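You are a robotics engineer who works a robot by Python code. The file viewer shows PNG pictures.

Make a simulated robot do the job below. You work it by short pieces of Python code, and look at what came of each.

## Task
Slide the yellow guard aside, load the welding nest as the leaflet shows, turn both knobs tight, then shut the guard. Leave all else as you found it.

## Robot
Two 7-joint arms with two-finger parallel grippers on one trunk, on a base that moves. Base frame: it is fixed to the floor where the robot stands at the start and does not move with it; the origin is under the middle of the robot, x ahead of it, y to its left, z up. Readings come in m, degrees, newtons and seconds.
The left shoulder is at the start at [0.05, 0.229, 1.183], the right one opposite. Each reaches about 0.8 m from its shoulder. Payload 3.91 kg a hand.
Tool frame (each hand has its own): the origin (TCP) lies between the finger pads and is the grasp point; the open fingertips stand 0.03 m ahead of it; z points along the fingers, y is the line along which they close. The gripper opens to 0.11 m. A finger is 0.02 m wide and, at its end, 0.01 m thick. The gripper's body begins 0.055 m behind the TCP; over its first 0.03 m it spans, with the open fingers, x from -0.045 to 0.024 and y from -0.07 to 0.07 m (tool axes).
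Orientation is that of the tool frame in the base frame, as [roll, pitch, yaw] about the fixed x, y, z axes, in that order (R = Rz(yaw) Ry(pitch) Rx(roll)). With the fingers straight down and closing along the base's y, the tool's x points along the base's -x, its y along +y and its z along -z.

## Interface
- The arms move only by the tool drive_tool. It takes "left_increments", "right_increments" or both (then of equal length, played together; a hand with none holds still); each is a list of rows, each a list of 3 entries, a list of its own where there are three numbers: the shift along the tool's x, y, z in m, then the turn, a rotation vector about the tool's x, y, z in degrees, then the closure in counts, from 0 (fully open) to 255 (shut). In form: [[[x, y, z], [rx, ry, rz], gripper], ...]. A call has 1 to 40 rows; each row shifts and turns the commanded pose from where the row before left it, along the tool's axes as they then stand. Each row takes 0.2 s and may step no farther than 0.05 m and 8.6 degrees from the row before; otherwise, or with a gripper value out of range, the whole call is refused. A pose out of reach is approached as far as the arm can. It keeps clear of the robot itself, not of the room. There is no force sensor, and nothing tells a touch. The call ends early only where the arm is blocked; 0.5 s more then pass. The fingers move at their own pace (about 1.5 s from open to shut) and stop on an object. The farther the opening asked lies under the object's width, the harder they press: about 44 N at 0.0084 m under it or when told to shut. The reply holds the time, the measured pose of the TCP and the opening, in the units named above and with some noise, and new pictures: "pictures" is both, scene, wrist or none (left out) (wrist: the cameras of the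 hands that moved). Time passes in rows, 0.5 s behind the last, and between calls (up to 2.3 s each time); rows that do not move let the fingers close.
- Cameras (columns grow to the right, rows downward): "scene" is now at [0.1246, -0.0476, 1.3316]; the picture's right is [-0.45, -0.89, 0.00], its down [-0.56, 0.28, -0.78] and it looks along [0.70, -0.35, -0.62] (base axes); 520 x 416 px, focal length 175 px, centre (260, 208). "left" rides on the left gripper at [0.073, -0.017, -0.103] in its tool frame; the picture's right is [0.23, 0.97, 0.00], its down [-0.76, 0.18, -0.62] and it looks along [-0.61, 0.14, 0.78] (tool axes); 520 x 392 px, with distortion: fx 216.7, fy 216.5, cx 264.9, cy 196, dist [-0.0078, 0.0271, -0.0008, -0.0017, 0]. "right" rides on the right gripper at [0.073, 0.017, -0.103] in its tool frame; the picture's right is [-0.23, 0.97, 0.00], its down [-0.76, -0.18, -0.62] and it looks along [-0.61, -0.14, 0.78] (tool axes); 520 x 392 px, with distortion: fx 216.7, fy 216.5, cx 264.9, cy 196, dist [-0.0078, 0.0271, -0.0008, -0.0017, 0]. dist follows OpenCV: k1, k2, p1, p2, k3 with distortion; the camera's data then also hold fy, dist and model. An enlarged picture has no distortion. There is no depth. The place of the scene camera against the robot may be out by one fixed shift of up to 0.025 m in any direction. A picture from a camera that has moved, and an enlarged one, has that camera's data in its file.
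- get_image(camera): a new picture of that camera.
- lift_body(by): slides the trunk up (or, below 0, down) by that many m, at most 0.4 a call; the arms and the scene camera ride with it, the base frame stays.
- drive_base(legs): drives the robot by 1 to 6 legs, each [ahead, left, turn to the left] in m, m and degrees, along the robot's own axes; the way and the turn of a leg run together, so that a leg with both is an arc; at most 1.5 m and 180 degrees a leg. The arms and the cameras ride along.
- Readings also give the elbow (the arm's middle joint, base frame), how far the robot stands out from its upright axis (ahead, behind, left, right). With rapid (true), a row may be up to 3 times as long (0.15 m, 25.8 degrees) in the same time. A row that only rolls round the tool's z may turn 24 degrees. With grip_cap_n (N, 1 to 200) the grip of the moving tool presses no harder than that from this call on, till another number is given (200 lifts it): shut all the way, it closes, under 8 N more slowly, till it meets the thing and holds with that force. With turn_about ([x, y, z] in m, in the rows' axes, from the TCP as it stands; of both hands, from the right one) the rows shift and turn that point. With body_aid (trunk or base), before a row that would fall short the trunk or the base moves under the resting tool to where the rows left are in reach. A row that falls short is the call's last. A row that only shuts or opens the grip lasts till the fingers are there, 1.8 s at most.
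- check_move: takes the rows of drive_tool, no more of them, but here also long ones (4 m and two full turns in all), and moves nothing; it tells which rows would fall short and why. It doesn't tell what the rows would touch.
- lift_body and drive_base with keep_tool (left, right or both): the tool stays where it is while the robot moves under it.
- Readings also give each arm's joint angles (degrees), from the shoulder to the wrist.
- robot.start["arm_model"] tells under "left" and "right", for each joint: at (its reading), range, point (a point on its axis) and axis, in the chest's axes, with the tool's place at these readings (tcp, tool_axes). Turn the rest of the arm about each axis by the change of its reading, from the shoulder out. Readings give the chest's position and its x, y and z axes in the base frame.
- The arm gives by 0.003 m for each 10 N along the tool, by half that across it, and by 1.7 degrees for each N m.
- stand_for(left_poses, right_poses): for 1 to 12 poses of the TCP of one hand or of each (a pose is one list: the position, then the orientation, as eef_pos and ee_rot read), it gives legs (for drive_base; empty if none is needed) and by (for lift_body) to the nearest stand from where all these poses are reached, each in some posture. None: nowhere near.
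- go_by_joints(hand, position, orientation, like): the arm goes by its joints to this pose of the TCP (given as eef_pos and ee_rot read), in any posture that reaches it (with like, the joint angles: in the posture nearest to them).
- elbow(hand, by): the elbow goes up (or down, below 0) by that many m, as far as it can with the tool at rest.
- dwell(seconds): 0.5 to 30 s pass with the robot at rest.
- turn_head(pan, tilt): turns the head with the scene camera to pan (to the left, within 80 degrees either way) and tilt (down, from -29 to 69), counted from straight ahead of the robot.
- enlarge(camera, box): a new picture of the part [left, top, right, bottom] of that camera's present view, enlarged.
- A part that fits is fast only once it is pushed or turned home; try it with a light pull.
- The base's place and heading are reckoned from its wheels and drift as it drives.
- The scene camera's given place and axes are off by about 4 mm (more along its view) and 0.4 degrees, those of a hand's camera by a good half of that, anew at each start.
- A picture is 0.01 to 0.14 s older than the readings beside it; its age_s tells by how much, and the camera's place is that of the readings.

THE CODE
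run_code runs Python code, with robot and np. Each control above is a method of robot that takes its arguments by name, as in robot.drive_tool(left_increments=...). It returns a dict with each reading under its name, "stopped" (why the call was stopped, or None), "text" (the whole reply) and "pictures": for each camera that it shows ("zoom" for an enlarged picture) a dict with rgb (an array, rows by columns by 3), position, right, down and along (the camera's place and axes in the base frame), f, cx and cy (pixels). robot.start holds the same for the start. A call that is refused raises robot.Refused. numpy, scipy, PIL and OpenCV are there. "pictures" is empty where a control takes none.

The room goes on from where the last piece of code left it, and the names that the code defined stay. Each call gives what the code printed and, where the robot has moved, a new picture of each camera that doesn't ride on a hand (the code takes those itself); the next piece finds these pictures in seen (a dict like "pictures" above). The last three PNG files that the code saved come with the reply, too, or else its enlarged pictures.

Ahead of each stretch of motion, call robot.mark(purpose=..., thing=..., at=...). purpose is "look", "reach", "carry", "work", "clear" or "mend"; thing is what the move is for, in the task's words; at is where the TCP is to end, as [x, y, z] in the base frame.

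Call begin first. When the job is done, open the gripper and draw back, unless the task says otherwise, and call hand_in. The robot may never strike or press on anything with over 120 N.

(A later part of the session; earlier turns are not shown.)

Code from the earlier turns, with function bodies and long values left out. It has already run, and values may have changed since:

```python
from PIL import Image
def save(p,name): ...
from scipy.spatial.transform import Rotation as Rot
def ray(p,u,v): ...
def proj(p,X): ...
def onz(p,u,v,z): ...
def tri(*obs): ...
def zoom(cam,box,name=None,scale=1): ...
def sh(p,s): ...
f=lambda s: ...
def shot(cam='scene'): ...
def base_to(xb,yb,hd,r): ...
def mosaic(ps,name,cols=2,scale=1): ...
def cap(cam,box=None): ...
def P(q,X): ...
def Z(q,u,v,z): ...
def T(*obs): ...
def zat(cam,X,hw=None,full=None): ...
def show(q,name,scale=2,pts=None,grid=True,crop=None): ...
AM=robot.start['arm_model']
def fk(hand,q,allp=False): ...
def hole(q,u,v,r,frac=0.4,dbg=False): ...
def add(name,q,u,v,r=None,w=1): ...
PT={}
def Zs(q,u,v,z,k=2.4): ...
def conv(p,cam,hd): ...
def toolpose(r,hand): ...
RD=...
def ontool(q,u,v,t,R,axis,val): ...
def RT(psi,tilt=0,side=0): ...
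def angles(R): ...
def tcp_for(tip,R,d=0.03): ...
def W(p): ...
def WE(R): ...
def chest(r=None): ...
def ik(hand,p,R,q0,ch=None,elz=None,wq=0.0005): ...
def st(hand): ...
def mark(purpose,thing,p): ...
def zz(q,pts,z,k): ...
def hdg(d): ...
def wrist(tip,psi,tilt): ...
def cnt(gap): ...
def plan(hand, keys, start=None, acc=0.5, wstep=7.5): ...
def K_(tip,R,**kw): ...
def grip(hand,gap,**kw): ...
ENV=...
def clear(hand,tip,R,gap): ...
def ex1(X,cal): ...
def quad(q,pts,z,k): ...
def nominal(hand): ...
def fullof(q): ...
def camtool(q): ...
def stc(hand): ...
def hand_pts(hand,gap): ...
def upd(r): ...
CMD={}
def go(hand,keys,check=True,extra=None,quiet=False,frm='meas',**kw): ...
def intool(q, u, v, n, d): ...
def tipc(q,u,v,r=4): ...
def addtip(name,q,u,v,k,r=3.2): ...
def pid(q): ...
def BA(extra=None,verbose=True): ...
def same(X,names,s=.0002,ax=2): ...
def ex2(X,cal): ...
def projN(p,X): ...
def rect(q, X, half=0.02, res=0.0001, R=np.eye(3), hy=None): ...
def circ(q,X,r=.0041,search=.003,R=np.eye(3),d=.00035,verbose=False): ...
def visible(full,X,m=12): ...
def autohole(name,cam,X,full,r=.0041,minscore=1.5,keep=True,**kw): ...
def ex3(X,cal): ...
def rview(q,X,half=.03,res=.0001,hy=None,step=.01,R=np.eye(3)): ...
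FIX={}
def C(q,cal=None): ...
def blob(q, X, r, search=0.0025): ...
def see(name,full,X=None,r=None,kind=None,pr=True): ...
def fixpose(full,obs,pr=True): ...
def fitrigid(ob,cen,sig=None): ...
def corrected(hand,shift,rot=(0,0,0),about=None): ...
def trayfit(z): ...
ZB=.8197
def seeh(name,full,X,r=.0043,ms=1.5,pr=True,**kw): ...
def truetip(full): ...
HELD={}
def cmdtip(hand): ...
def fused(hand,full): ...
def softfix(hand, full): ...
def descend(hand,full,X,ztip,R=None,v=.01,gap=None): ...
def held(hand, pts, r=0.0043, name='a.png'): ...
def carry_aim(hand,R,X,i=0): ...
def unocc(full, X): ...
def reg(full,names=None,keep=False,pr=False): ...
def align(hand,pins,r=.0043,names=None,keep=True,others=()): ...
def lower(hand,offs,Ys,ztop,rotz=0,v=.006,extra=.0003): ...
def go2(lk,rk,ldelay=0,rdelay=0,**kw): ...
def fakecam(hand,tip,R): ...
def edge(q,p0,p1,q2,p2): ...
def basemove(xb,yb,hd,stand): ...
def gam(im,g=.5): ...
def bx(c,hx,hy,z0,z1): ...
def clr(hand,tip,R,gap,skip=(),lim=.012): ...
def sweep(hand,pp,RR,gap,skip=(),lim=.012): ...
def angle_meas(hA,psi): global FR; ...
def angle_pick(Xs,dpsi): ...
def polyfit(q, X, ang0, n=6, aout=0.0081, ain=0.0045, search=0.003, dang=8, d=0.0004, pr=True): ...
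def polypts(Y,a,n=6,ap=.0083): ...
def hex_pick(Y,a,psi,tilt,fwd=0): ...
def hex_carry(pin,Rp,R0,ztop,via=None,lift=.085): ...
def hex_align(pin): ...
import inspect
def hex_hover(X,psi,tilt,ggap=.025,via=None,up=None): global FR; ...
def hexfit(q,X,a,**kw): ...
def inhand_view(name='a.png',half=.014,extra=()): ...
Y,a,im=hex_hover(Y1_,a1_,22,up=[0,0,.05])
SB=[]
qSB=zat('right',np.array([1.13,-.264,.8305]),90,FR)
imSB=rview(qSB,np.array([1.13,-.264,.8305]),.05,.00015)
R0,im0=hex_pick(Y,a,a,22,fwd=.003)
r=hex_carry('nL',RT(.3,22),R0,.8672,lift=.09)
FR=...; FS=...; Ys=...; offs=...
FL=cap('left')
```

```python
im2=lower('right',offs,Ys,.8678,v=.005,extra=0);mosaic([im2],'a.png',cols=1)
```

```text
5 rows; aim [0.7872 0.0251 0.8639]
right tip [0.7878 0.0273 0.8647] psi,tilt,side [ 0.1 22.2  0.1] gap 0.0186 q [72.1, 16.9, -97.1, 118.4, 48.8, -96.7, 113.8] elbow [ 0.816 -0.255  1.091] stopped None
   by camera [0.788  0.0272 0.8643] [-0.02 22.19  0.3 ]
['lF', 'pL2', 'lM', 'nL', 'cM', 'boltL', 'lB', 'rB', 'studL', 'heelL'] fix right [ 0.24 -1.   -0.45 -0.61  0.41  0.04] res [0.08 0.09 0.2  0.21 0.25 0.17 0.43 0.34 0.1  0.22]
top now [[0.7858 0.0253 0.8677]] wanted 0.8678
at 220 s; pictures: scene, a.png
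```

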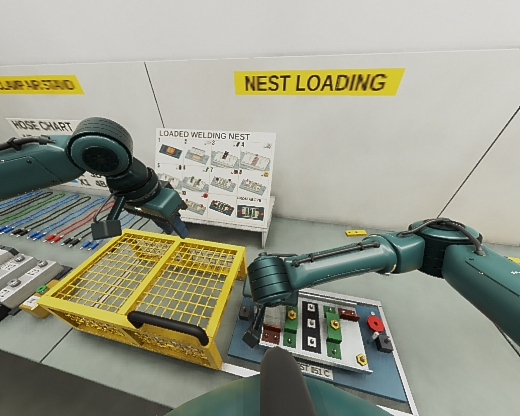

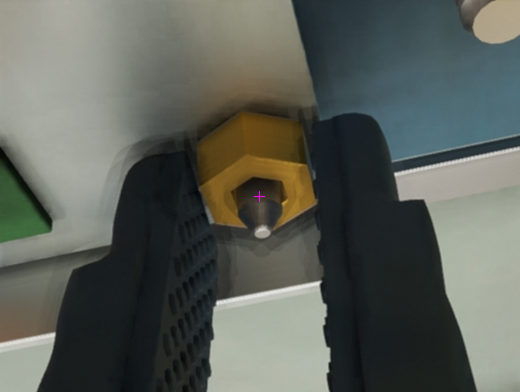

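```python
ENV['nutL']=[[.731,.750],[-.035,-.017],[.88,.892]];ENV['nutR']=[[.731,.750],[-.129,-.111],[.88,.892]]
ENV['nutnL']=[[.775,.795],[.016,.034],[.858,.868]];ENV['nutnR']=[[.686,.706],[-.18,-.163],[.858,.868]]
cB=np.array([1.1308,-.2641,.8245])
for tl in (16,18,20,22):
    R=RT(15.5,tl);print(tl,clr('right',cB,R,.094,lim=.03),np.linalg.norm(cB-R[:,2]*.22-[.5175,-.242,1.182]))
    q_,e,ea,el=ik('right',tcp_for(cB,R),R,RD['right_joints'] if 'right_joints' in RD else [73,25,-86,45,65,-60,46]);print('  ',q_.round(0),round(e,4))
    R=RT(180.3,tl);t_=np.array([.7413,-.2065,.8628]);print('   place',clr('right',t_,R,.086,lim=.015))
    q_,e,ea,el=ik('right',tcp_for(t_,R),R,[70,55,-90,130,76,-80,-90],elz=1.11);print('  ',q_.round(0),round(e,4))
print([k for k in RD.keys()])
ims=[]
for X in (PT['knobL'],):
    ims.append(rview(zat('scene',X,full=FS),X,.04,.0001))
mosaic(ims,'a.png',cols=1)
```

```text
16 {'wall': 0.021} 0.5750350300183746
   [ 71.  38. -80.  47.  79. -62.   6.] 0.0
   place {'tray': 0.002, 'heelR': 0.012, 'hatR': 0.013, 'angBRu': 0.011}
   [  59.   66.  -78.  127.   85.  -89. -108.] 0.0
18 {'wall': 0.022} 0.5689264806926663
   [ 70.  40. -81.  50.  78. -60.   7.] 0.0
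   place {'tray': 0.002, 'heelR': 0.012, 'hatR': 0.013, 'angBRu': 0.01}
   [  60.   65.  -79.  126.   87.  -90. -109.] 0.0
20 {'wall': 0.022} 0.5629996307497095
   [ 70.  41. -81.  53.  77. -57.   9.] 0.0
   place {'tray': 0.001, 'heelR': 0.012, 'hatR': 0.013, 'angBRu': 0.009}
   [  60.   65.  -79.  124.   89.  -90. -110.] 0.0
22 {'wall': 0.022} 0.5572676113925596
   [ 69.  43. -82.  56.  77. -55.  11.] 0.0
   place {'tray': 0.001, 'heelR': 0.012, 'hatR': 0.013, 'angBRu': 0.008}
   [  61.   64.  -80.  122.   91.  -91. -111.] 0.0
['left_eef_pos', 'left_ee_rot', 'right_eef_pos', 'right_ee_rot', 'chest position', 'chest axes', 'robot x, y, heading', 'left_joint angles', 'right_joint angles', 'stopped', 'clock', 'left_finger_gap', 'left_elbow', 'right_finger_gap', 'right_elbow', 'trunk travel left (down, up)', 'stands out', 'head pan, tilt', "left joints allow a turn about the tool's z of", "right joints allow a turn about the tool's z of"]
at 220 s; pictures: a.png
```

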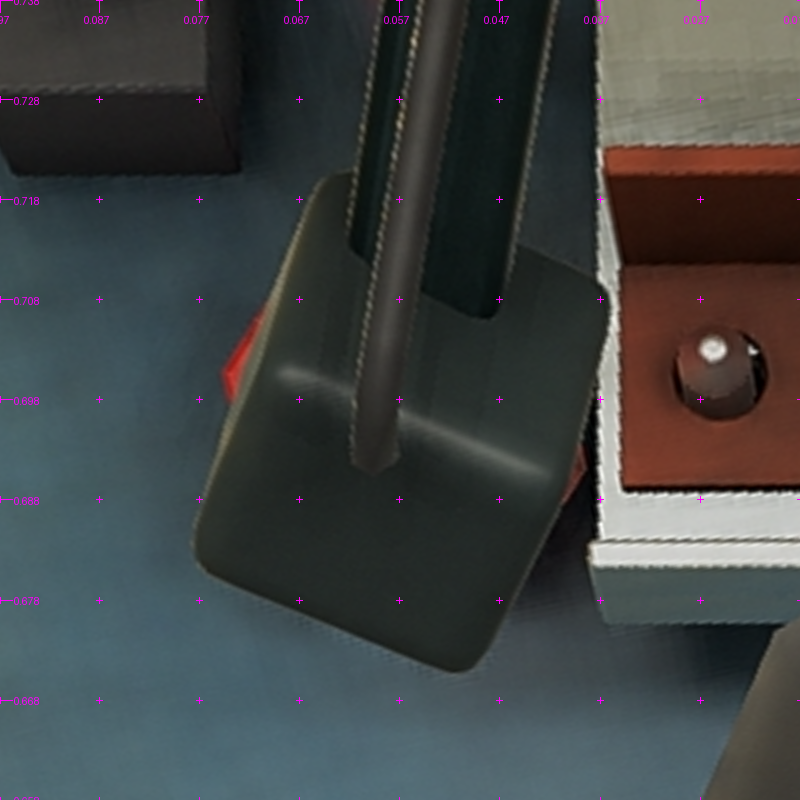

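```python
g=cmdtip('right')
mark('clear','brass nut',tcp_for(g+[0,0,.05],CMD['right'][1]));grip('right',.025)
R=RT(15.5,16);hv=np.array([1.1308,-.2641,.853])+RT(15.5)[:,0]*.002
mark('reach','yellow strap',tcp_for(hv,R))
r=go('right',[K_(g+[0,0,.065],CMD['right'][1],v=.025,blend=.025),K_(hv+[-.02,0,.06],R,gap=.094,blend=.035),K_(hv,R,v=.02)],frm='cmd')
if r:
    FR=cap('right');softfix('right',FR);FS=cap('scene');reg(FS)
    Hs=[]
    for X in ([1.1308,-.2648,.8305],[1.1233,-.2377,.8305]):
        o=seeh('sB',FR,np.array(X),r=.0045,ms=0);Hs.append(Z(o[1],o[2],o[3],.8305))
    Hs=np.array(Hs);print(Hs,hdg(Hs[0],Hs[1]) if 0 else np.degrees(np.arctan2(*(Hs[1]-Hs[0])[[1,0]])))
    mosaic([show(zat('right',Hs[0],110,FR),None,1,pts=Hs),show(zat('scene',PT['nL'],full=FS),None,1,pts=polypts(np.array([*PT['nL'][:2],.8672]),0,ap=.0083))],'a.png')
    Image.fromarray(rview(zat('scene',PT['knobL'],full=FS),PT['knobL'],.04,.0001)).save('b.png')
```

```text
right tip [0.7874 0.0251 0.8644] psi,tilt,side [ 0.1 22.   0. ] gap 0.0248 q [72.1, 16.9, -97.0, 118.3, 49.0, -96.6, 113.6] elbow [ 0.815 -0.254  1.089] stopped None
17 rows; aim [ 1.1289 -0.2646  0.853 ]
right tip [ 1.1284 -0.2645  0.8541] psi,tilt,side [15.4 16.  -0.2] gap 0.0937 q [74.9, 40.9, -83.9, 52.4, 80.7, -64.2, 8.6] elbow [ 0.789 -0.38   1.118] stopped None
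   by camera [ 1.1273 -0.265   0.8542] [15.28 15.91 -0.02]
['lF', 'rF', 'pL1', 'pL2', 'nR', 'lM', 'rM', 'nL', 'cF', 'cM', 'cB', 'boltL', 'pR1', 'pR2', 'lB', 'rB', 'studL', 'studR', 'heelL', 'heelR'] fix scene [-0.07 -0.06  0.06  0.26 -0.69  0.05] res [0.05 0.07 0.08 0.04 0.03 0.16 0.04 0.03 0.07 0.21 0.3  0.06 0.01 0.04 0.02 0.03 0.06 0.25 0.06 0.07]
  sB right [0.39 1.48] s 6.2 r 4.7
  sB right [0.47 1.57] s 8.1 r 4.5
[[ 1.1312 -0.2633  0.8305]
 [ 1.1238 -0.2361  0.8305]] 105.2595926662721
at 224 s; pictures: scene, a.png, b.png
```

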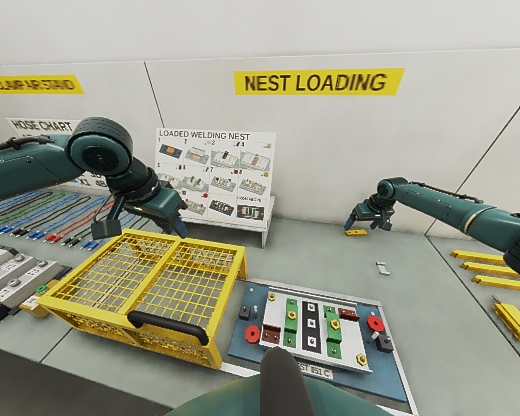

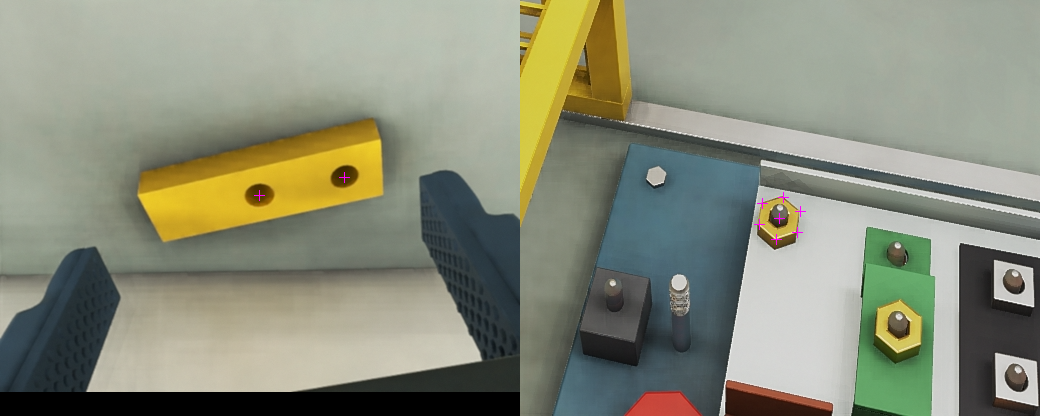

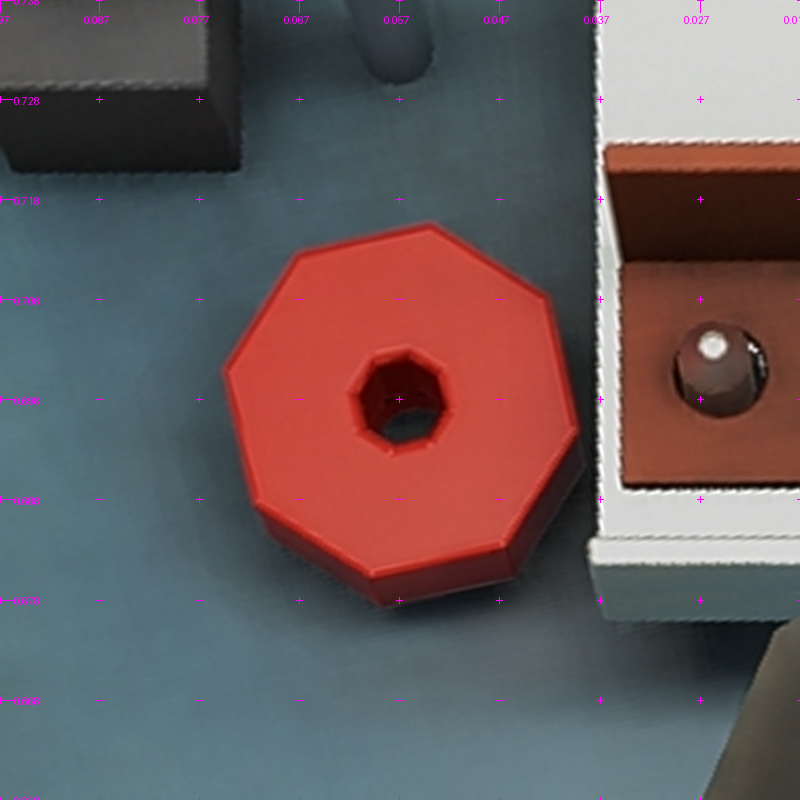

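```python
u=(Hs[1]-Hs[0]);u/=np.linalg.norm(u);a=np.degrees(np.arctan2(u[1],u[0]))-90
p,R0=corrected('right',[0,0,0],[0,0,np.radians(a-angles(truetip(FR)[1])[0])])
descend('right',FR,Hs[0]+u*.0012+R0[:,1]*.0007-RT(a)[:,0]*.001,ZB+.001+.01*np.sin(np.radians(16)),R=R0);grip('right',0,grip_cap_n=30)
ims=held('right',Hs,r=.0046);mosaic(ims+[cap('right')],'a.png')
```

```text
3 rows; aim [ 1.1325 -0.2611  0.8225]
right tip [ 1.1296 -0.2609  0.8237] psi,tilt,side [15.3 16.1 -0.2] gap 0.0937 q [71.9, 37.4, -83.3, 46.8, 80.5, -61.0, 6.4] elbow [ 0.792 -0.361  1.103] stopped None
   by camera [ 1.133  -0.2605  0.8236] [15.4  15.97  0.01]
right tip [ 1.1296 -0.2611  0.8237] psi,tilt,side [15.3 16.1 -0.1] gap 0.0773 q [71.9, 37.5, -83.3, 46.8, 80.6, -61.0, 6.4] elbow [ 0.791 -0.362  1.102] stopped None
  held right [-0.09  0.25] s 5.6 r 4.8
  held right [-0.11  0.36] s 6.5 r 4.6
in tool (from tip) mm [[-1.0113 -1.9399 -7.0628]
 [-1.0779 26.3628 -7.0257]]
at 227 s; pictures: scene, a.png
```

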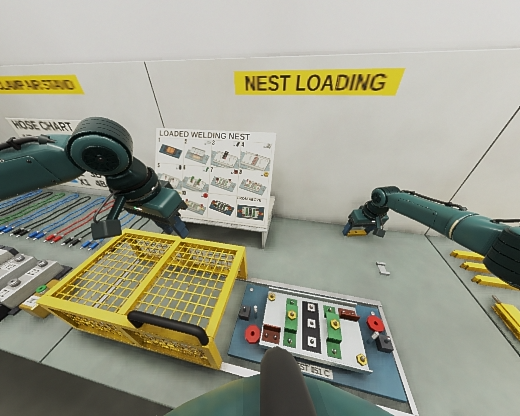

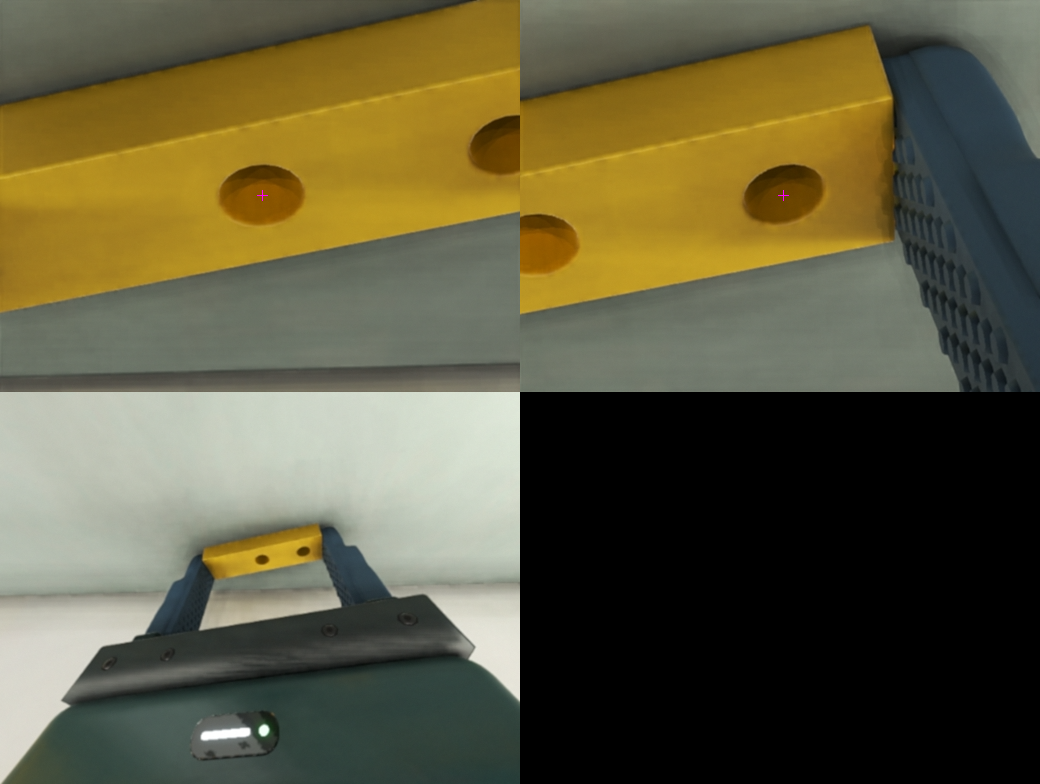

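```python
print(PT['studR'],PT['heelR'],np.degrees(np.arctan2(*(PT['heelR']-PT['studR'])[[1,0]])))
Rp=RT(180.1,16);hv=carry_aim('right',Rp,[*PT['studR'][:2],.906]);fin=hv-[0,0,.906-.869]
print(clr('right',fin,Rp,.087,[],.012));mark('carry','yellow strap',tcp_for(fin,Rp))
g=cmdtip('right')
keys=[K_(g+[-.012,0,.07],R0,v=.025,blend=.035),K_([.95,-.24,.935],RT(100,16),blend=.08),K_(hv+[0,0,.025],Rp,blend=.015),K_(hv,Rp,v=.015)]
rows,pp,RR=plan('right',keys,start=CMD['right']);sweep('right',pp,RR,.08,lim=.015)
r=go('right',keys,frm='cmd')
if r:
    offs,Ys,ims,FR=align('right',['studR','heelR'],r=.0046);FS=cap('scene');reg(FS)
    mosaic(ims+[FR,show(zat('scene',PT['studR'],full=FS),None,1,pts=list(Ys)+[PT['studR'],PT['heelR']])],'a.png')
```

```text
[ 0.7413 -0.2053  0.8889] [ 0.7414 -0.2335  0.8762] -89.84116654333943
{'tray': 0.001}
28 rows; aim [ 0.7404 -0.2072  0.8989]
right tip [ 0.7393 -0.2048  0.8998] psi,tilt,side [179.8  16.3   0.2] gap 0.0773 q [71.3, 67.1, -85.0, 129.9, 92.3, -89.9, -105.9] elbow [ 0.701 -0.491  1.14 ] stopped None
   by camera [ 0.7399 -0.2067  0.8996] [179.81  16.32   0.35]
['lF', 'pL2', 'lM', 'rM', 'cF', 'cM', 'cB', 'pR1', 'pR2', 'rB'] fix right [-0.09 -0.94  0.14 -0.4  -0.45  0.1 ] res [0.04 0.14 0.1  0.18 0.09 0.1  0.07 0.06 0.04 0.03]
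true tip [ 0.7399 -0.2077  0.8997] [179.81  16.29   0.38] aim [ 0.7404 -0.2072  0.8989]
  studR right [0.07 0.09] s 8.7 r 4.8
   studR offset mm [-0.35 -0.37] top z 0.9067
  heelR right [ 0.1  -0.07] s 8.4 r 4.5
   heelR offset mm [-0.51 -0.6 ] top z 0.9069
['lF', 'rF', 'pL1', 'pL2', 'nR', 'lM', 'rM', 'nL', 'cF', 'cM', 'cB', 'boltL', 'pR1', 'pR2', 'lB', 'rB', 'studL', 'heelL'] fix scene [-0.02 -0.1   0.15  0.14 -0.53  0.01] res [0.04 0.05 0.05 0.05 0.04 0.13 0.08 0.05 0.09 0.18 0.3  0.06 0.03 0.05 0.03 0.07 0.04 0.07]
at 233 s; pictures: scene, a.png
```

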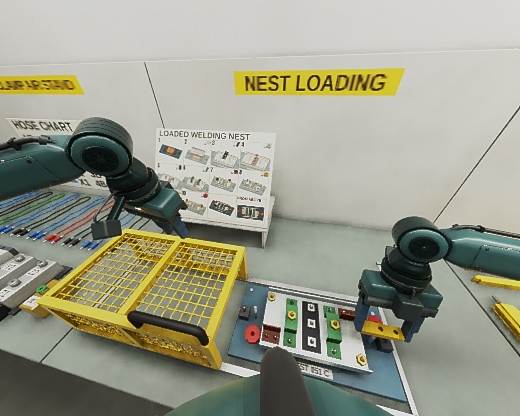

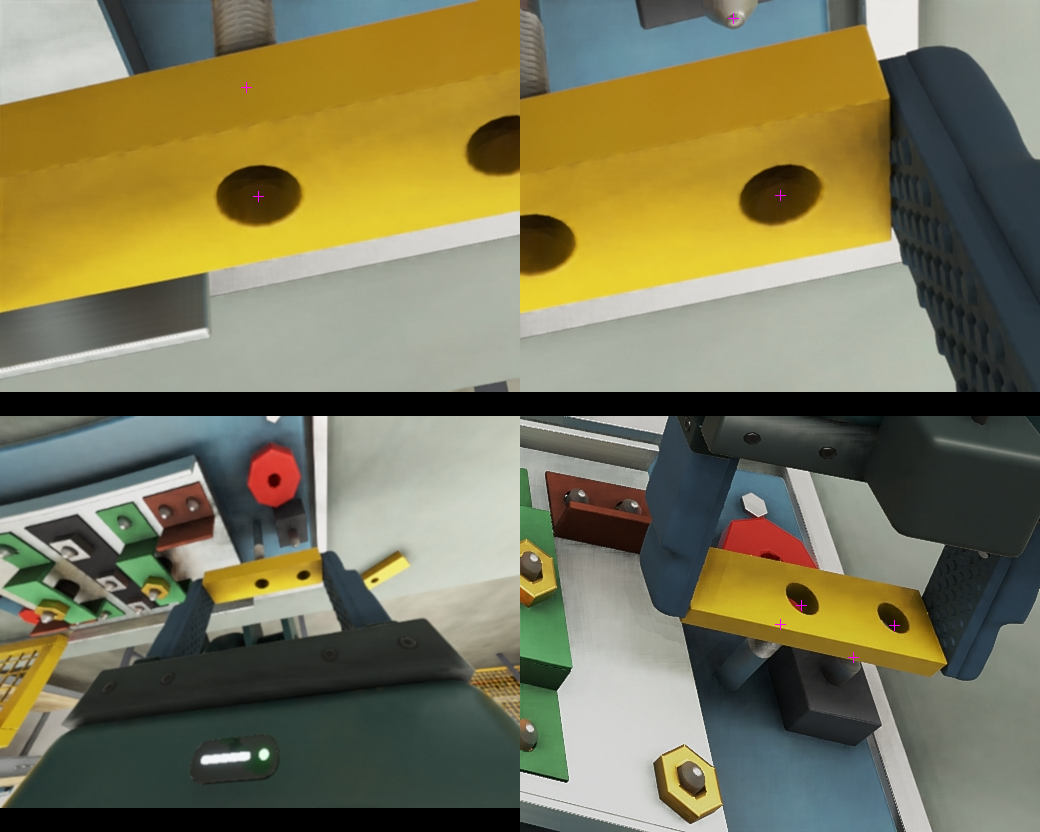

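```python
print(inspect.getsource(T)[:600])
Y3=[]
for Y_,n in zip(Ys,['studR','heelR']):
    o1=seeh(n,FR,Y_,r=.0046,ms=0);o2=seeh(n,FS,Y_,r=.0046,ms=0,search=.003)
    out=T([(o1[1],o1[2],o1[3]),(o2[1],o2[2],o2[3])]);print(out)
    Y3.append(out[0] if isinstance(out,tuple) else out)
Y3=np.array(Y3);print((Y3-[PT['studR'],PT['heelR']])*1000)
```

```text
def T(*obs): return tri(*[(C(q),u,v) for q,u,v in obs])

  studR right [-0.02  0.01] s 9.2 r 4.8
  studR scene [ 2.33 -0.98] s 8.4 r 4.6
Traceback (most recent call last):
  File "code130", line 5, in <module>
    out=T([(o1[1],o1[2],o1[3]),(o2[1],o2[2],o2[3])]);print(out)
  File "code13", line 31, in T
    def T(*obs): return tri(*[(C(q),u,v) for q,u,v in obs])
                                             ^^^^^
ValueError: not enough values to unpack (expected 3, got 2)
at 233 s; pictures: 2634_zoom.png, 2635_zoom.png
```

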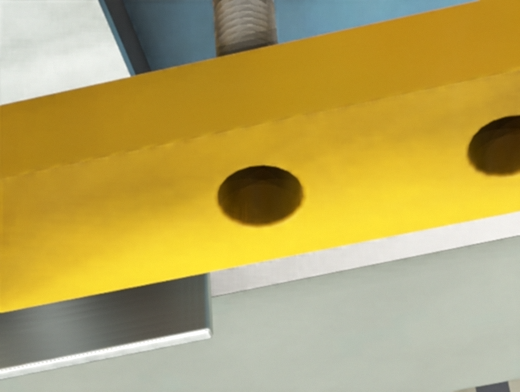

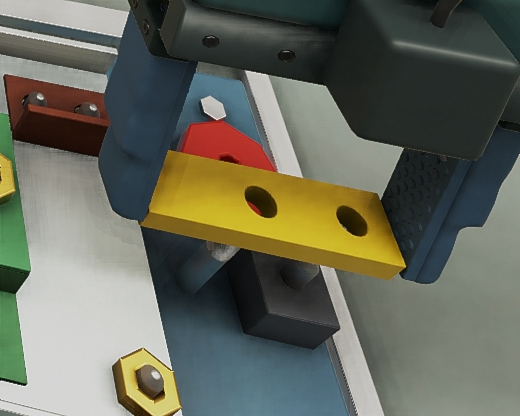

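```python
def tri2(Y_,fa,fb,r=.0046,search=.003):
    o1=seeh('h',fa,Y_,r=r,ms=0,search=search);o2=seeh('h',fb,Y_,r=r,ms=0,search=search)
    out=T(o1[1:4],o2[1:4]);print(out);return np.array(out[0] if isinstance(out,tuple) else out)
Y3=np.array([tri2(Y_,FR,FS) for Y_ in Ys]);print((Y3-[PT['studR'],PT['heelR']])*1000)
```

```text
h right [-0.02  0.01] s 8.9 r 4.8
  h scene [ 2.32 -0.98] s 8.4 r 4.6
(array([ 0.7426, -0.2059,  0.9082]), [0.0, 0.0])
  h right [ 0.01 -0.02] s 8.5 r 4.6
  h scene [ 2.23 -0.68] s 8.0 r 4.4
(array([ 0.7424, -0.234 ,  0.9083]), [0.0, 0.0])
[[ 1.2484 -0.6196 19.3337]
 [ 1.0291 -0.476  32.0872]]
at 233 s; pictures: 2637_zoom.png, 2638_zoom.png, 2639_zoom.png
```

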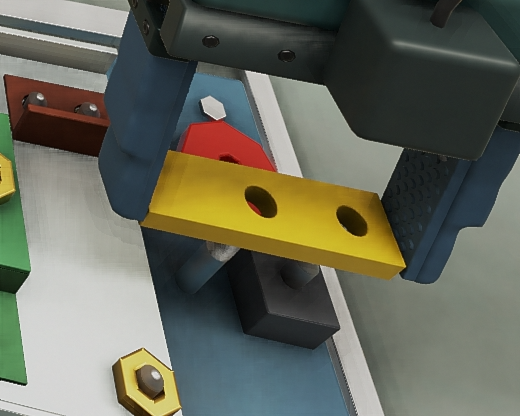

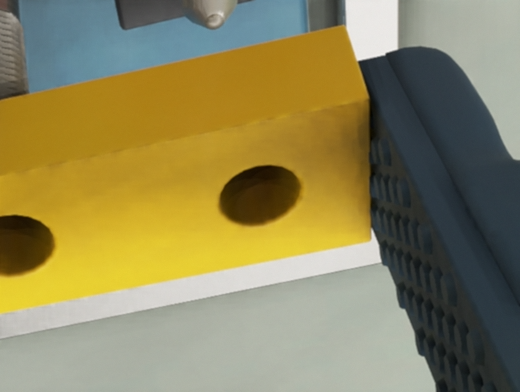

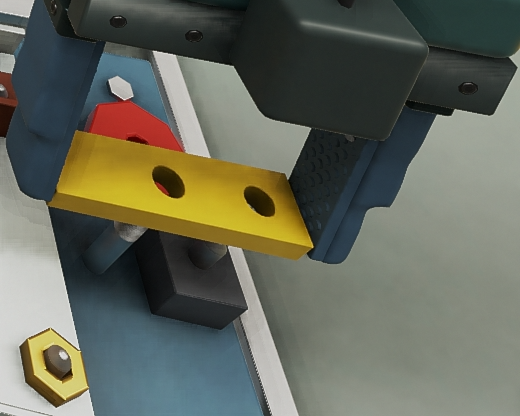

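```python
tt,Rt=truetip(FR);HELD['right']=np.array([Rt.T@(Y_-tt) for Y_ in Y3])
offs=(Y3-[PT['studR'],PT['heelR']])[:,:2]
im2=lower('right',offs,Y3,.8705,v=.008,extra=0);FS=cap('scene');reg(FS)
mosaic([im2,show(zat('scene',PT['studR']-[0,0,.02],full=FS),None,1,pts=[[*PT['studR'][:2],.87],[*PT['heelR'][:2],.87]])],'a.png')
```

```text
6 rows; aim [ 0.7392 -0.2067  0.8612]
right tip [ 0.7389 -0.2046  0.8619] psi,tilt,side [179.9  16.1   0.2] gap 0.0773 q [68.7, 65.9, -89.6, 127.8, 86.7, -84.9, -106.8] elbow [ 0.706 -0.486  1.132] stopped None
   by camera [ 0.7393 -0.2042  0.8607] [179.87  15.9    0.16]
['lF', 'nR', 'lM', 'rM', 'cF', 'cM', 'cB', 'pR1', 'pR2', 'rB', 'studR', 'heelR'] fix right [ 0.06 -2.2   1.   -0.45  0.19  0.54] res [0.12 0.17 0.16 0.21 0.04 0.11 0.19 0.22 0.12 0.06 0.18 0.12]
top now [[ 0.7419 -0.2047  0.8703]
 [ 0.7418 -0.2328  0.8703]] wanted 0.8705
['lF', 'rF', 'pL1', 'pL2', 'nR', 'lM', 'rM', 'nL', 'cF', 'cM', 'cB', 'boltL', 'pR2', 'lB', 'rB', 'studL', 'studR', 'heelL', 'heelR'] fix scene [-0.06  0.03  0.18  0.06 -0.45 -0.  ] res [0.05 0.05 0.05 0.06 0.03 0.13 0.07 0.04 0.07 0.18 0.26 0.07 0.07 0.02 0.11 0.14 0.32 0.12 0.38]
at 234 s; pictures: scene, a.png
```

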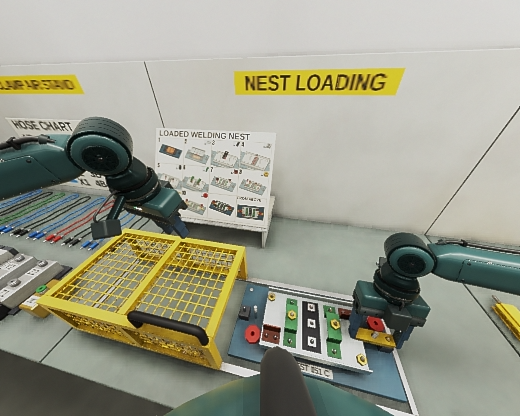

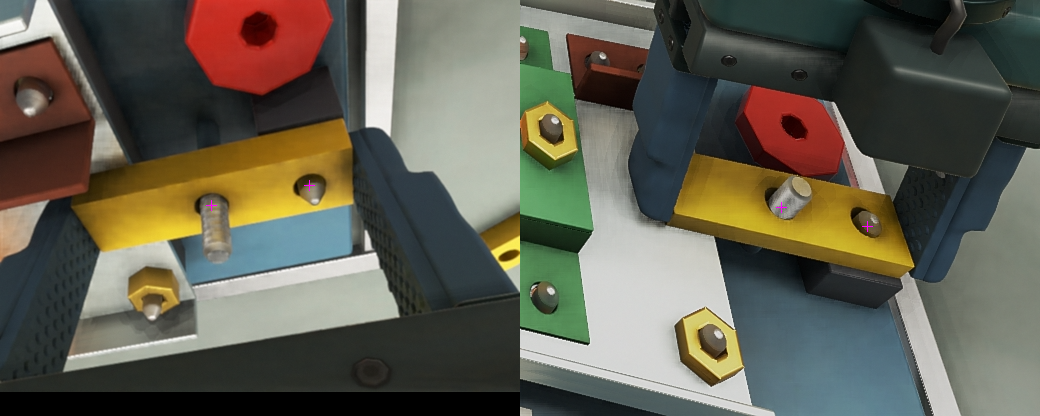

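```python
ENV['strapR']=[[.730,.753],[-.246,-.166],[.858,.870]]
def octfit(q,X,a,**kw): return polyfit(q,np.array(X,float),a,n=8,aout=.0165,ain=None,d=.0005,**kw)
for n in ('knobR','knobL'):
    try:
        Yk=tri2(PT[n],FR,FS,r=.0045,search=.002)
    except Exception as e: print(n,e)
ims=[rview(zat('right',PT['knobR'],full=FR),PT['knobR'],.025,.0001),rview(zat('scene',PT['knobR'],full=FS),PT['knobR'],.025,.0001)]
mosaic(ims,'a.png')
ql=RD['left_joint angles']
for X,ps in (([.6983,.0567,.8445],103),([.7401,.0591,.882],90),([.7401,.0591,.882],0),([.7401,.0591,.882],-180)):
  for elz in (1.08,1.12,1.16,1.2,1.25):
    R=RT(ps,0);q_,e,ea,el=ik('left',tcp_for(X,R),R,[80,50,-85,130,80,-85,np.clip(ps+75,-170,170)],elz=elz);print(ps,elz,q_.round(0),round(e,4),round(ea,1),el.round(3))
print(AM['left']['range'])
```

```text
h right [-0.05 -0.14] s 3.0 r 4.5
  h scene [ 0.06 -0.28] s 7.0 r 4.6
(array([ 0.7793, -0.2267,  0.8525]), [0.0, 0.0])
  h right [-0.38  2.1 ] s 0.4 r 4.3
  h scene [-0.21 -0.14] s 8.1 r 4.5
(array([0.6985, 0.057 , 0.8529]), [0.0005, 0.0005])
103 1.08 [  36.   17.  -64.  122.   45. -115.  172.] 0.0034 1.4 [0.591 0.315 0.943]
103 1.12 [  36.   17.  -65.  122.   45. -115.  172.] 0.0034 1.4 [0.591 0.315 0.943]
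103 1.16 [  36.   17.  -65.  122.   45. -115.  172.] 0.0034 1.4 [0.591 0.315 0.943]
103 1.2 [  36.   17.  -65.  122.   45. -115.  172.] 0.0034 1.4 [0.591 0.315 0.943]
103 1.25 [  36.   17.  -65.  122.   45. -115.  172.] 0.0034 1.4 [0.591 0.315 0.943]
90 1.08 [ 70.  21. -86. 116.  71. -95. 172.] 0.0 0.0 [0.68  0.353 1.08 ]
90 1.12 [ 70.  21. -86. 116.  72. -95. 172.] 0.0 0.0 [0.68  0.353 1.08 ]
90 1.16 [ 70.  21. -86. 116.  72. -95. 172.] 0.0001 0.0 [0.68  0.353 1.081]
90 1.2 [ 70.  21. -86. 116.  72. -95. 172.] 0.0001 0.1 [0.68  0.353 1.081]
90 1.25 [ 70.  21. -86. 116.  72. -95. 172.] 0.0002 0.1 [0.681 0.353 1.082]
0 1.08 [ 70.  21. -86. 116.  72. -95.  82.] 0.0 0.0 [0.68  0.353 1.08 ]
0 1.12 [ 78.  21. -94. 116.  76. -87.  84.] 0.0 0.0 [0.691 0.355 1.12 ]
0 1.16 [  86.   20. -102.  116.   81.  -80.   86.] 0.0 0.0 [0.7   0.351 1.16 ]
0 1.2 [  95.   18. -110.  116.   86.  -71.   87.] 0.0 0.0 [0.705 0.341 1.199]
0 1.25 [ 104.   13. -119.  116.   92.  -61.   87.] 0.0 0.0 [0.707 0.319 1.249]
-180 1.08 [ 70.  21. -86. 116.  72. -95. -98.] 0.0 0.0 [0.68  0.353 1.08 ]
-180 1.12 [ 78.  21. -94. 116.  76. -87. -96.] 0.0 0.0 [0.691 0.355 1.12 ]
-180 1.16 [  86.   20. -102.  116.   81.  -80.  -94.] 0.0 0.0 [0.699 0.351 1.16 ]
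-180 1.2 [  95.   18. -110.  116.   86.  -71.  -93.] 0.0 0.0 [0.705 0.341 1.199]
-180 1.25 [ 104.   13. -119.  116.   92.  -61.  -93.] 0.0 0.0 [0.707 0.319 1.249]
[[-66.0, 170.0], [-23.0, 147.0], [-147.0, 147.0], [2.0, 144.0], [-164.0, 164.0], [-115.0, 115.0], [-172.0, 172.0]]
at 234 s; pictures: a.png
```

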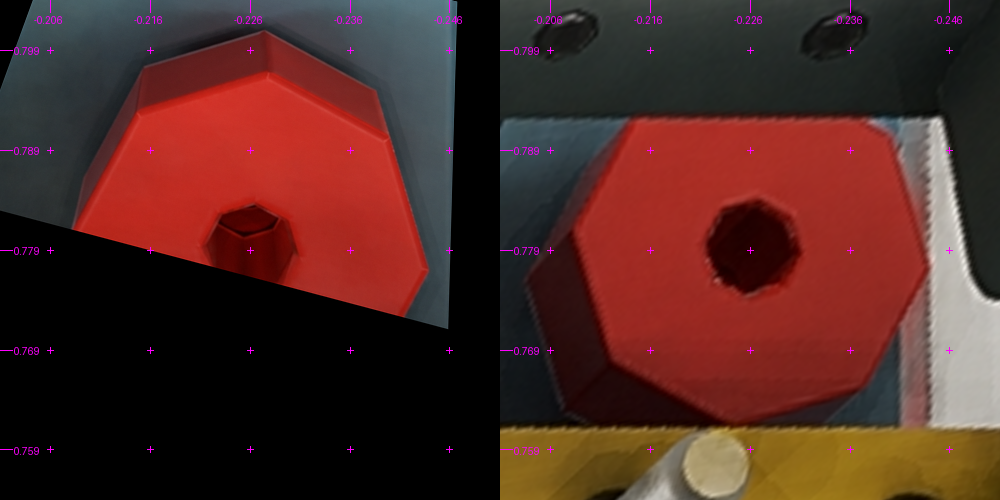

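```python
ct0,cR0=chest();print(ct0,cR0)
for xb,yb,hd in ((.325,-.10,0),(.31,-.10,0),(.32,-.12,0),(.30,-.11,0)):
    cR=Rot.from_euler('z',hd-11.6,degrees=True).as_matrix()@cR0;ch=(np.array([xb,yb,ct0[2]]),cR);print(xb,yb,hd)
    for X,ps,tl in (([.6983,.0567,.8445],103,0),([.6983,.0567,.8445],103,5),([.7401,.0591,.882],90,0)):
      for elz in (1.08,1.12):
        R=RT(ps,tl);q_,e,ea,el=ik('left',tcp_for(X,R),R,[70,40,-85,120,80,-85,160],ch=ch,elz=elz);print('  L',ps,tl,elz,q_.round(0),round(e,4),round(ea,1),el.round(3))
    for X,ps,tl,j in (([.63,-.33,.821],127,0,-70),([.74,.05,.86],90,0,20),([.74,.05,.86],90,10,20),([.7793,-.2267,.842],-28,0,90),([.7413,-.2053,.88],0,0,60),([.6345,.157,.977],90,15,30),([.6375,-.218,.977],90,15,0)):
        R=RT(ps,tl);q_,e,ea,el=ik('right',tcp_for(X,R),R,[70,40,-85,120,80,-85,j],ch=ch,elz=1.12);print('  R',X,ps,tl,q_.round(0),round(e,4),round(ea,1),el.round(3))
```

```text
[ 0.4225 -0.0275  1.1821] [[ 0.9795 -0.2014  0.0001]
 [ 0.2014  0.9795  0.    ]
 [-0.0001  0.      1.    ]]
0.325 -0.1 0
  L 103 0 1.08 [ 56.  44. -74. 117.  65. -94. 172.] 0.0 0.0 [0.574 0.33  1.054]
  L 103 0 1.12 [ 56.  44. -74. 117.  65. -93. 172.] 0.0001 0.0 [0.574 0.33  1.055]
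  L 103 5 1.08 [  53.   39.  -70.  115.   62. -102.  172.] 0.0 0.0 [0.58  0.311 1.036]
  L 103 5 1.12 [  53.   39.  -70.  115.   62. -102.  172.] 0.0001 0.0 [0.58  0.311 1.036]
  L 90 0 1.08 [ 64.  42. -73. 111.  72. -95. 155.] 0.0 0.0 [0.596 0.322 1.081]
  L 90 0 1.12 [ 75.  43. -86. 111.  77. -87. 157.] 0.0 0.0 [0.606 0.327 1.12 ]
  R [0.63, -0.33, 0.821] 127 0 [ 67.  64. -97. 131.  64. -76. -56.] 0.0 0.0 [ 0.518 -0.598  1.12 ]
  R [0.74, 0.05, 0.86] 90 0 [ 78. -13. -95.  65.  81. -83. -11.] 0.0 0.0 [ 0.666 -0.239  1.12 ]
  R [0.74, 0.05, 0.86] 90 10 [ 79.  -6. -96.  74.  82. -73.  -9.] 0.0 0.0 [ 0.675 -0.279  1.12 ]
  R [0.7793, -0.2267, 0.842] -28 0 [ 77.  34. -95.  97.  78. -80.  93.] 0.0 0.0 [ 0.636 -0.485  1.12 ]
  R [0.7413, -0.2053, 0.88] 0 0 [ 77.  34. -89. 107.  77. -87.  73.] 0.0 0.0 [ 0.636 -0.486  1.12 ]
  R [0.6345, 0.157, 0.977] 90 15 [ 76. -22. -77.  77.  72. -89.   6.] 0.0 0.0 [ 0.647 -0.192  1.12 ]
  R [0.6375, -0.218, 0.977] 90 15 [ 71.  52. -67. 135.  89. -89.  -9.] 0.0 0.0 [ 0.573 -0.56   1.12 ]
0.31 -0.1 0
  L 103 0 1.08 [ 64.  44. -81. 114.  69. -89. 172.] 0.0 0.0 [0.574 0.33  1.08 ]
  L 103 0 1.12 [ 64.  44. -82. 114.  69. -88. 172.] 0.0 0.0 [0.574 0.33  1.08 ]
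  L 103 5 1.08 [ 59.  40. -76. 112.  65. -98. 172.] 0.0 0.0 [0.579 0.312 1.058]
  L 103 5 1.12 [ 59.  40. -76. 112.  65. -97. 172.] 0.0001 0.0 [0.579 0.312 1.059]
  L 90 0 1.08 [ 64.  41. -73. 107.  72. -95. 153.] 0.0 0.0 [0.586 0.316 1.081]
  L 90 0 1.12 [ 75.  42. -86. 107.  77. -87. 155.] 0.0 0.0 [0.595 0.322 1.12 ]
  R [0.63, -0.33, 0.821] 127 0 [ 68.  62. -96. 128.  66. -76. -58.] 0.0 0.0 [ 0.51  -0.594  1.12 ]
  R [0.74, 0.05, 0.86] 90 0 [ 78. -14. -95.  61.  81. -83. -14.] 0.0 0.0 [ 0.649 -0.234  1.12 ]
  R [0.74, 0.05, 0.86] 90 10 [ 79.  -6. -95.  70.  83. -73. -12.] 0.0 0.0 [ 0.659 -0.275  1.119]
  R [0.7793, -0.2267, 0.842] -28 0 [ 77.  32. -94.  93.  78. -80.  90.] 0.0 0.0 [ 0.625 -0.478  1.12 ]
  R [0.7413, -0.2053, 0.88] 0 0 [ 77.  33. -88. 103.  78. -87.  71.] 0.0 0.0 [ 0.624 -0.481  1.12 ]
  R [0.6345, 0.157, 0.977] 90 15 [ 76. -22. -76.  75.  71. -89.   3.] 0.0 0.0 [ 0.632 -0.193  1.121]
  R [0.6375, -0.218, 0.977] 90 15 [ 71.  51. -67. 132.  89. -89. -11.] 0.0 0.0 [ 0.561 -0.557  1.12 ]
0.32 -0.12 0
  L 103 0 1.08 [ 62.  48. -80. 117.  68. -88. 171.] 0.0 0.0 [0.567 0.327 1.08 ]
  L 103 0 1.12 [ 68.  49. -87. 117.  71. -85. 172.] 0.0 0.0 [0.574 0.328 1.1  ]
  L 103 5 1.08 [ 61.  44. -79. 115.  67. -95. 172.] 0.0 0.0 [0.578 0.312 1.072]
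  L 103 5 1.12 [ 61.  44. -79. 115.  67. -95. 172.] 0.0 0.0 [0.578 0.312 1.072]
  L 90 0 1.08 [ 63.  45. -71. 110.  72. -95. 152.] 0.0 0.0 [0.581 0.313 1.081]
  L 90 0 1.12 [ 74.  46. -85. 110.  77. -87. 154.] 0.0 0.0 [0.59  0.319 1.12 ]
  R [0.63, -0.33, 0.821] 127 0 [  70.   59. -100.  129.   65.  -76.  -52.] 0.0 0.0 [ 0.535 -0.604  1.119]
  R [0.74, 0.05, 0.86] 90 0 [ 78. -18. -95.  58.  81. -83. -13.] 0.0 0.0 [ 0.652 -0.235  1.12 ]
  R [0.74, 0.05, 0.86] 90 10 [ 78. -10. -96.  68.  83. -73. -11.] 0.0 0.0 [ 0.666 -0.276  1.119]
  R [0.7793, -0.2267, 0.842] -28 0 [ 77.  30. -95.  94.  78. -80.  94.] 0.0 0.0 [ 0.641 -0.488  1.12 ]
  R [0.7413, -0.2053, 0.88] 0 0 [ 77.  30. -89. 104.  78. -87.  74.] 0.0 0.0 [ 0.641 -0.488  1.12 ]
  R [0.6345, 0.157, 0.977] 90 15 [ 91. -23. -90.  73.  89. -74.   6.] 0.0049 1.3 [ 0.648 -0.209  1.187]
  R [0.6375, -0.218, 0.977] 90 15 [ 72.  47. -69. 133.  88. -89.  -6.] 0.0 0.0 [ 0.587 -0.563  1.12 ]
0.3 -0.11 0
  L 103 0 1.08 [ 63.  45. -80. 112.  69. -88. 169.] 0.0 0.0 [0.561 0.323 1.08 ]
  L 103 0 1.12 [ 75.  45. -94. 112.  74. -80. 172.] 0.0 0.0 [0.574 0.325 1.12 ]
  L 103 5 1.08 [ 65.  41. -82. 110.  69. -93. 171.] 0.0 0.0 [0.574 0.309 1.08 ]
  L 103 5 1.12 [ 68.  42. -86. 110.  70. -91. 172.] 0.0 0.0 [0.578 0.31  1.093]
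  L 90 0 1.08 [ 64.  41. -72. 105.  72. -95. 150.] 0.0 0.0 [0.574 0.309 1.081]
  L 90 0 1.12 [ 75.  43. -85. 105.  78. -87. 152.] 0.0 0.0 [0.583 0.315 1.12 ]
  R [0.63, -0.33, 0.821] 127 0 [ 70.  59. -98. 126.  67. -76. -57.] 0.0 0.0 [ 0.513 -0.596  1.12 ]
  R [0.74, 0.05, 0.86] 90 0 [ 78. -17. -94.  55.  81. -83. -17.] 0.0 0.0 [ 0.634 -0.228  1.12 ]
  R [0.74, 0.05, 0.86] 90 10 [ 78.  -9. -95.  65.  83. -73. -15.] 0.0 0.0 [ 0.647 -0.271  1.119]
  R [0.7793, -0.2267, 0.842] -28 0 [ 77.  30. -94.  90.  79. -80.  89.] 0.0 0.0 [ 0.622 -0.476  1.12 ]
  R [0.7413, -0.2053, 0.88] 0 0 [ 77.  31. -88. 100.  78. -87.  70.] 0.0 0.0 [ 0.62 -0.48  1.12]
  R [0.6345, 0.157, 0.977] 90 15 [ 85. -23. -84.  70.  83. -81.   2.] 0.0002 0.0 [ 0.627 -0.199  1.161]
  R [0.6375, -0.218, 0.977] 90 15 [ 72.  48. -68. 130.  88. -89. -11.] 0.0 0.0 [ 0.562 -0.558  1.12 ]
at 234 s; pictures: none, as the robot has not moved
```

```python
FL=cap('left');softfix('left',FL)
Xg=np.array([.856,.110,.961]);Xf=np.array([.624,.110,.961]);Xm=np.array([.74,.110,.961])
qs=[zat('scene',Xg,full=FS),zat('left',Xg,full=FL),zat('scene',Xf,full=FS),zat('left',Xm,full=FL)]
mosaic([show(qs[0],None,1,pts=[Xg]),show(qs[1],None,1,pts=[Xg]),show(qs[2],None,1,pts=[Xf,[.634,.109,1.012]]),show(qs[3],None,1,pts=[Xm,Xm+[.03,0,0],Xm+[.06,0,0]])],'a.png',scale=1.4)
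```

```text
at 234 s; pictures: a.png
```

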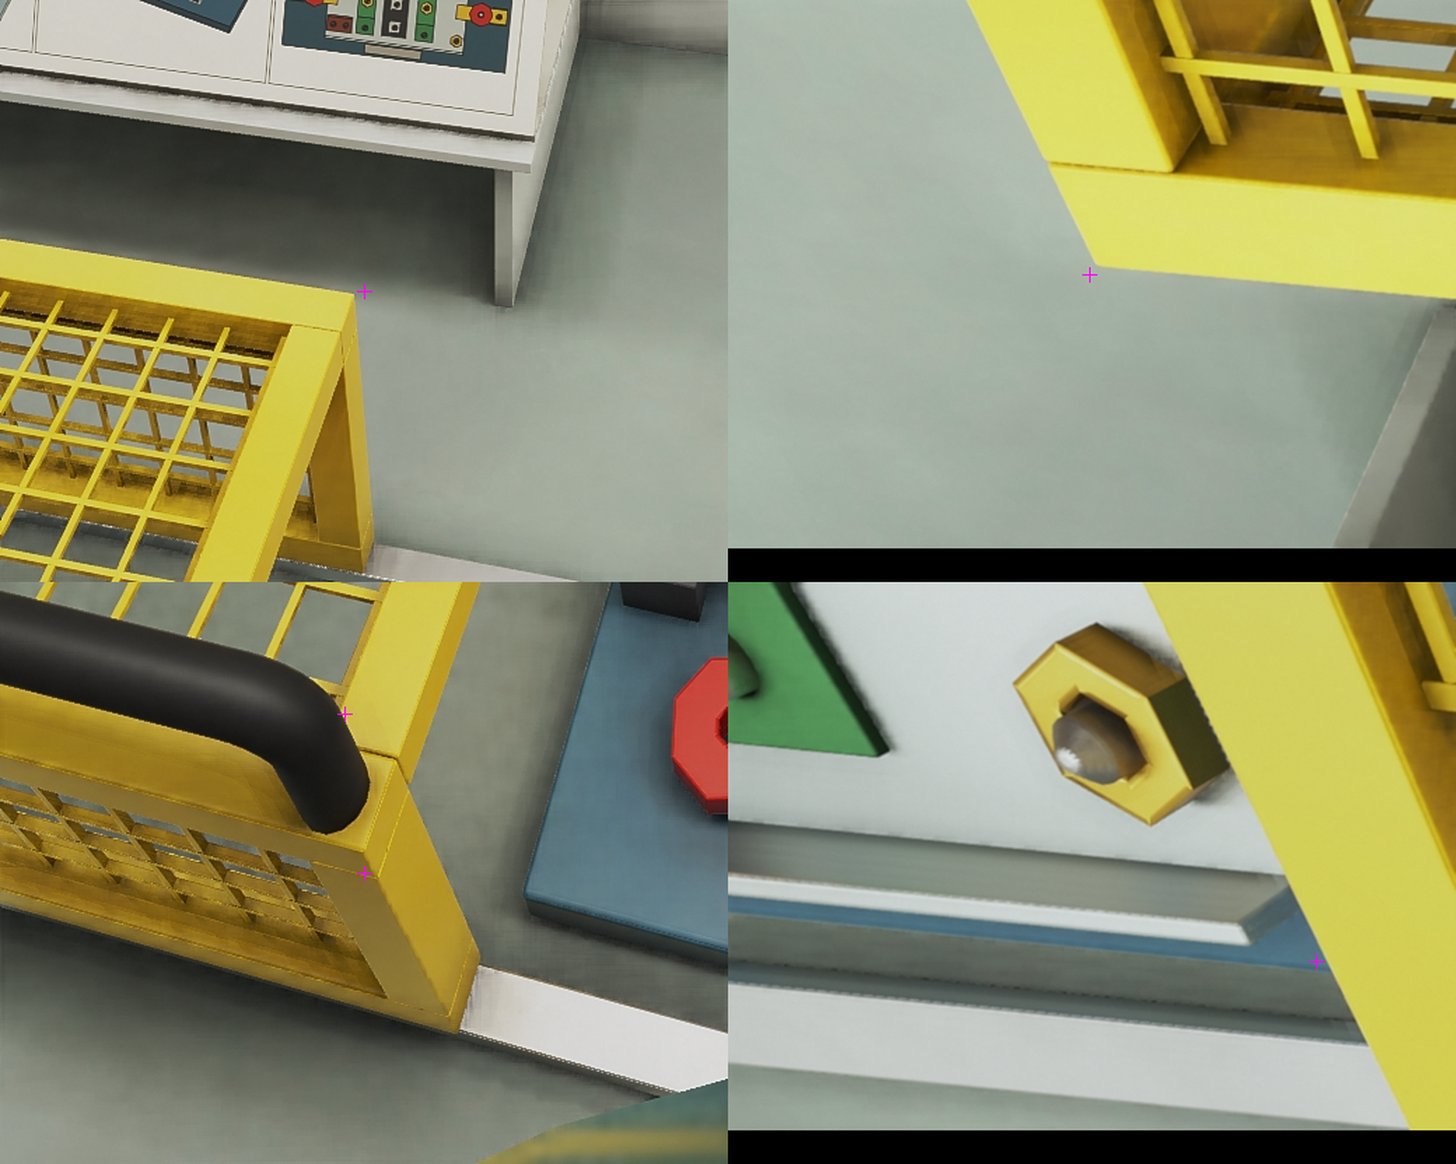

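```python
print(T((qs[0],354/1.4-.5,294/1.4-.5),(qs[1],(1097-728)/1.4-.5,265/1.4-.5)))
for z in (.959,.961,.963): print(z,Z(qs[0],354/1.4-.5,294/1.4-.5,z),Z(qs[2],362/1.4-.5,(851-582.4)/1.4-.5,z))
print(Z(qs[2],459/1.4-.5,(1031-582.4)/1.4-.5,.828),Z(qs[2],478/1.4-.5,(966-582.4)/1.4-.5,.828),Z(qs[0],372/1.4-.5,545/1.4-.5,.828))
```

```text
(array([0.8532, 0.1126, 0.9624]), [0.0001, 0.0001])
0.959 [0.8562 0.1137 0.959 ] [0.6278 0.1128 0.959 ]
0.961 [0.8545 0.1131 0.961 ] [0.6274 0.1122 0.961 ]
0.963 [0.8528 0.1125 0.963 ] [0.6269 0.1116 0.963 ]
[0.628  0.1118 0.828 ] [0.6409 0.1119 0.828 ] [0.8509 0.1128 0.828 ]
at 234 s; pictures: none, as the robot has not moved
```

```python
ENV['guard']=[[.627,.854],[.112,.497],[.82,.9625]];ENV['handle']=[[.626,.645],[.112,.262],[.96,1.012]]
g=cmdtip('right');R=CMD['right'][1]
mark('clear','yellow strap',tcp_for(g+[0,0,.075],R));grip('right',.087)
r=go('right',[K_(g+[0,0,.03],R,v=.02,blend=.01),K_(g+[0,0,.075],R)],frm='cmd')
if r:
    mark('reach','yellow strap',[.63,-.33,.89])
    r=basemove(.290,-.0547,11.6,4);FS=cap('scene');reg(FS,keep=True);FIX.clear();BA(extra=ex3)
    FS=cap('scene');reg(FS);Image.fromarray(FS['rgb']).resize((1040,832),Image.LANCZOS).save('a.png')
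```

```text
right tip [ 0.739  -0.2047  0.8619] psi,tilt,side [179.9  16.    0.2] gap 0.0872 q [68.7, 65.9, -89.6, 127.8, 86.7, -84.9, -106.8] elbow [ 0.706 -0.486  1.132] stopped None
5 rows; aim [ 0.7392 -0.2067  0.9362]
right tip [ 0.7381 -0.2048  0.9403] psi,tilt,side [179.8  16.    0.2] gap 0.0872 q [76.4, 68.1, -82.2, 131.9, 98.4, -93.9, -104.2] elbow [ 0.702 -0.491  1.155] stopped None
   by camera [ 0.7387 -0.206   0.9394] [179.81  15.83   0.26]
[[-0.13292258168632157, 0.0008382429285354814, -0.20000000000000107]]
left tip [0.6644 0.2249 1.0385] psi,tilt,side [-8.9 15.1  0. ] gap 0.0305 q [94.3, 58.0, -80.8, 123.1, 88.3, -88.9, 45.1] elbow [0.422 0.463 1.2  ] stopped None
right tip [ 0.6042 -0.2341  0.9377] psi,tilt,side [179.5  15.9   0.2] gap 0.0872 q [76.4, 68.0, -82.2, 131.9, 98.4, -93.9, -104.2] elbow [ 0.569 -0.519  1.156] stopped None
stopped None [ 0.2896 -0.0534  1.1827] 11.318941676815877
['lF', 'rF', 'pL1', 'pL2', 'nR', 'lM', 'rM', 'nL', 'cF', 'cM', 'cB', 'boltL', 'lB', 'rB', 'studL', 'studR', 'heelL', 'heelR'] fix scene [ 0.5   0.27 -0.24  0.26 -1.82  1.22] res [0.08 0.07 0.1  0.06 0.06 0.17 0.05 0.09 0.06 0.33 0.37 0.11 0.06 0.07 0.12 0.28 0.12 0.05]
left [-2.02 -1.11  1.74  2.41 -0.23  0.9 ] sd [0.5 0.7 0.7 1.  1.1 1. ]
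right [ 0.82  0.78 -2.54  4.53 -0.32  0.13] sd [0.3 0.5 0.5 0.8 0.9 0.9]
scene [-0.25  0.65  0.01  4.47 -9.39  1.18] sd [3.9 3.9 3.9 1.2 1.3 1. ]
shift [ -9.55   6.44 -13.9 ] sd [4. 4. 4.]
stands {1: array([ 0.1, -0.2, -0.5]), 2: array([-0.3, -0.6, -0.5]), 3: array([-1.3, -1. , -1.4]), 4: array([0., 0., 0.])} pose rms [0.44 0.3  0.43 0.74 0.69 0.64]
rms mm 0.16234796376223642 worst [('slv2', 'left', 0.84), ('h1', 'right', 0.78), ('cM', 'left', 0.75), ('rF', 'left', 0.72), ('h1', 'left', 0.61)]
['lF', 'rF', 'pL1', 'pL2', 'nR', 'lM', 'rM', 'nL', 'cF', 'cM', 'cB', 'boltL', 'lB', 'rB', 'studL', 'studR', 'heelL', 'heelR'] fix scene [-0.07  0.01 -0.02  0.21 -0.83 -0.04] res [0.05 0.1  0.06 0.05 0.09 0.14 0.05 0.08 0.08 0.15 0.17 0.13 0.06 0.04 0.09 0.3  0.12 0.07]
at 238 s; pictures: scene, a.png
```

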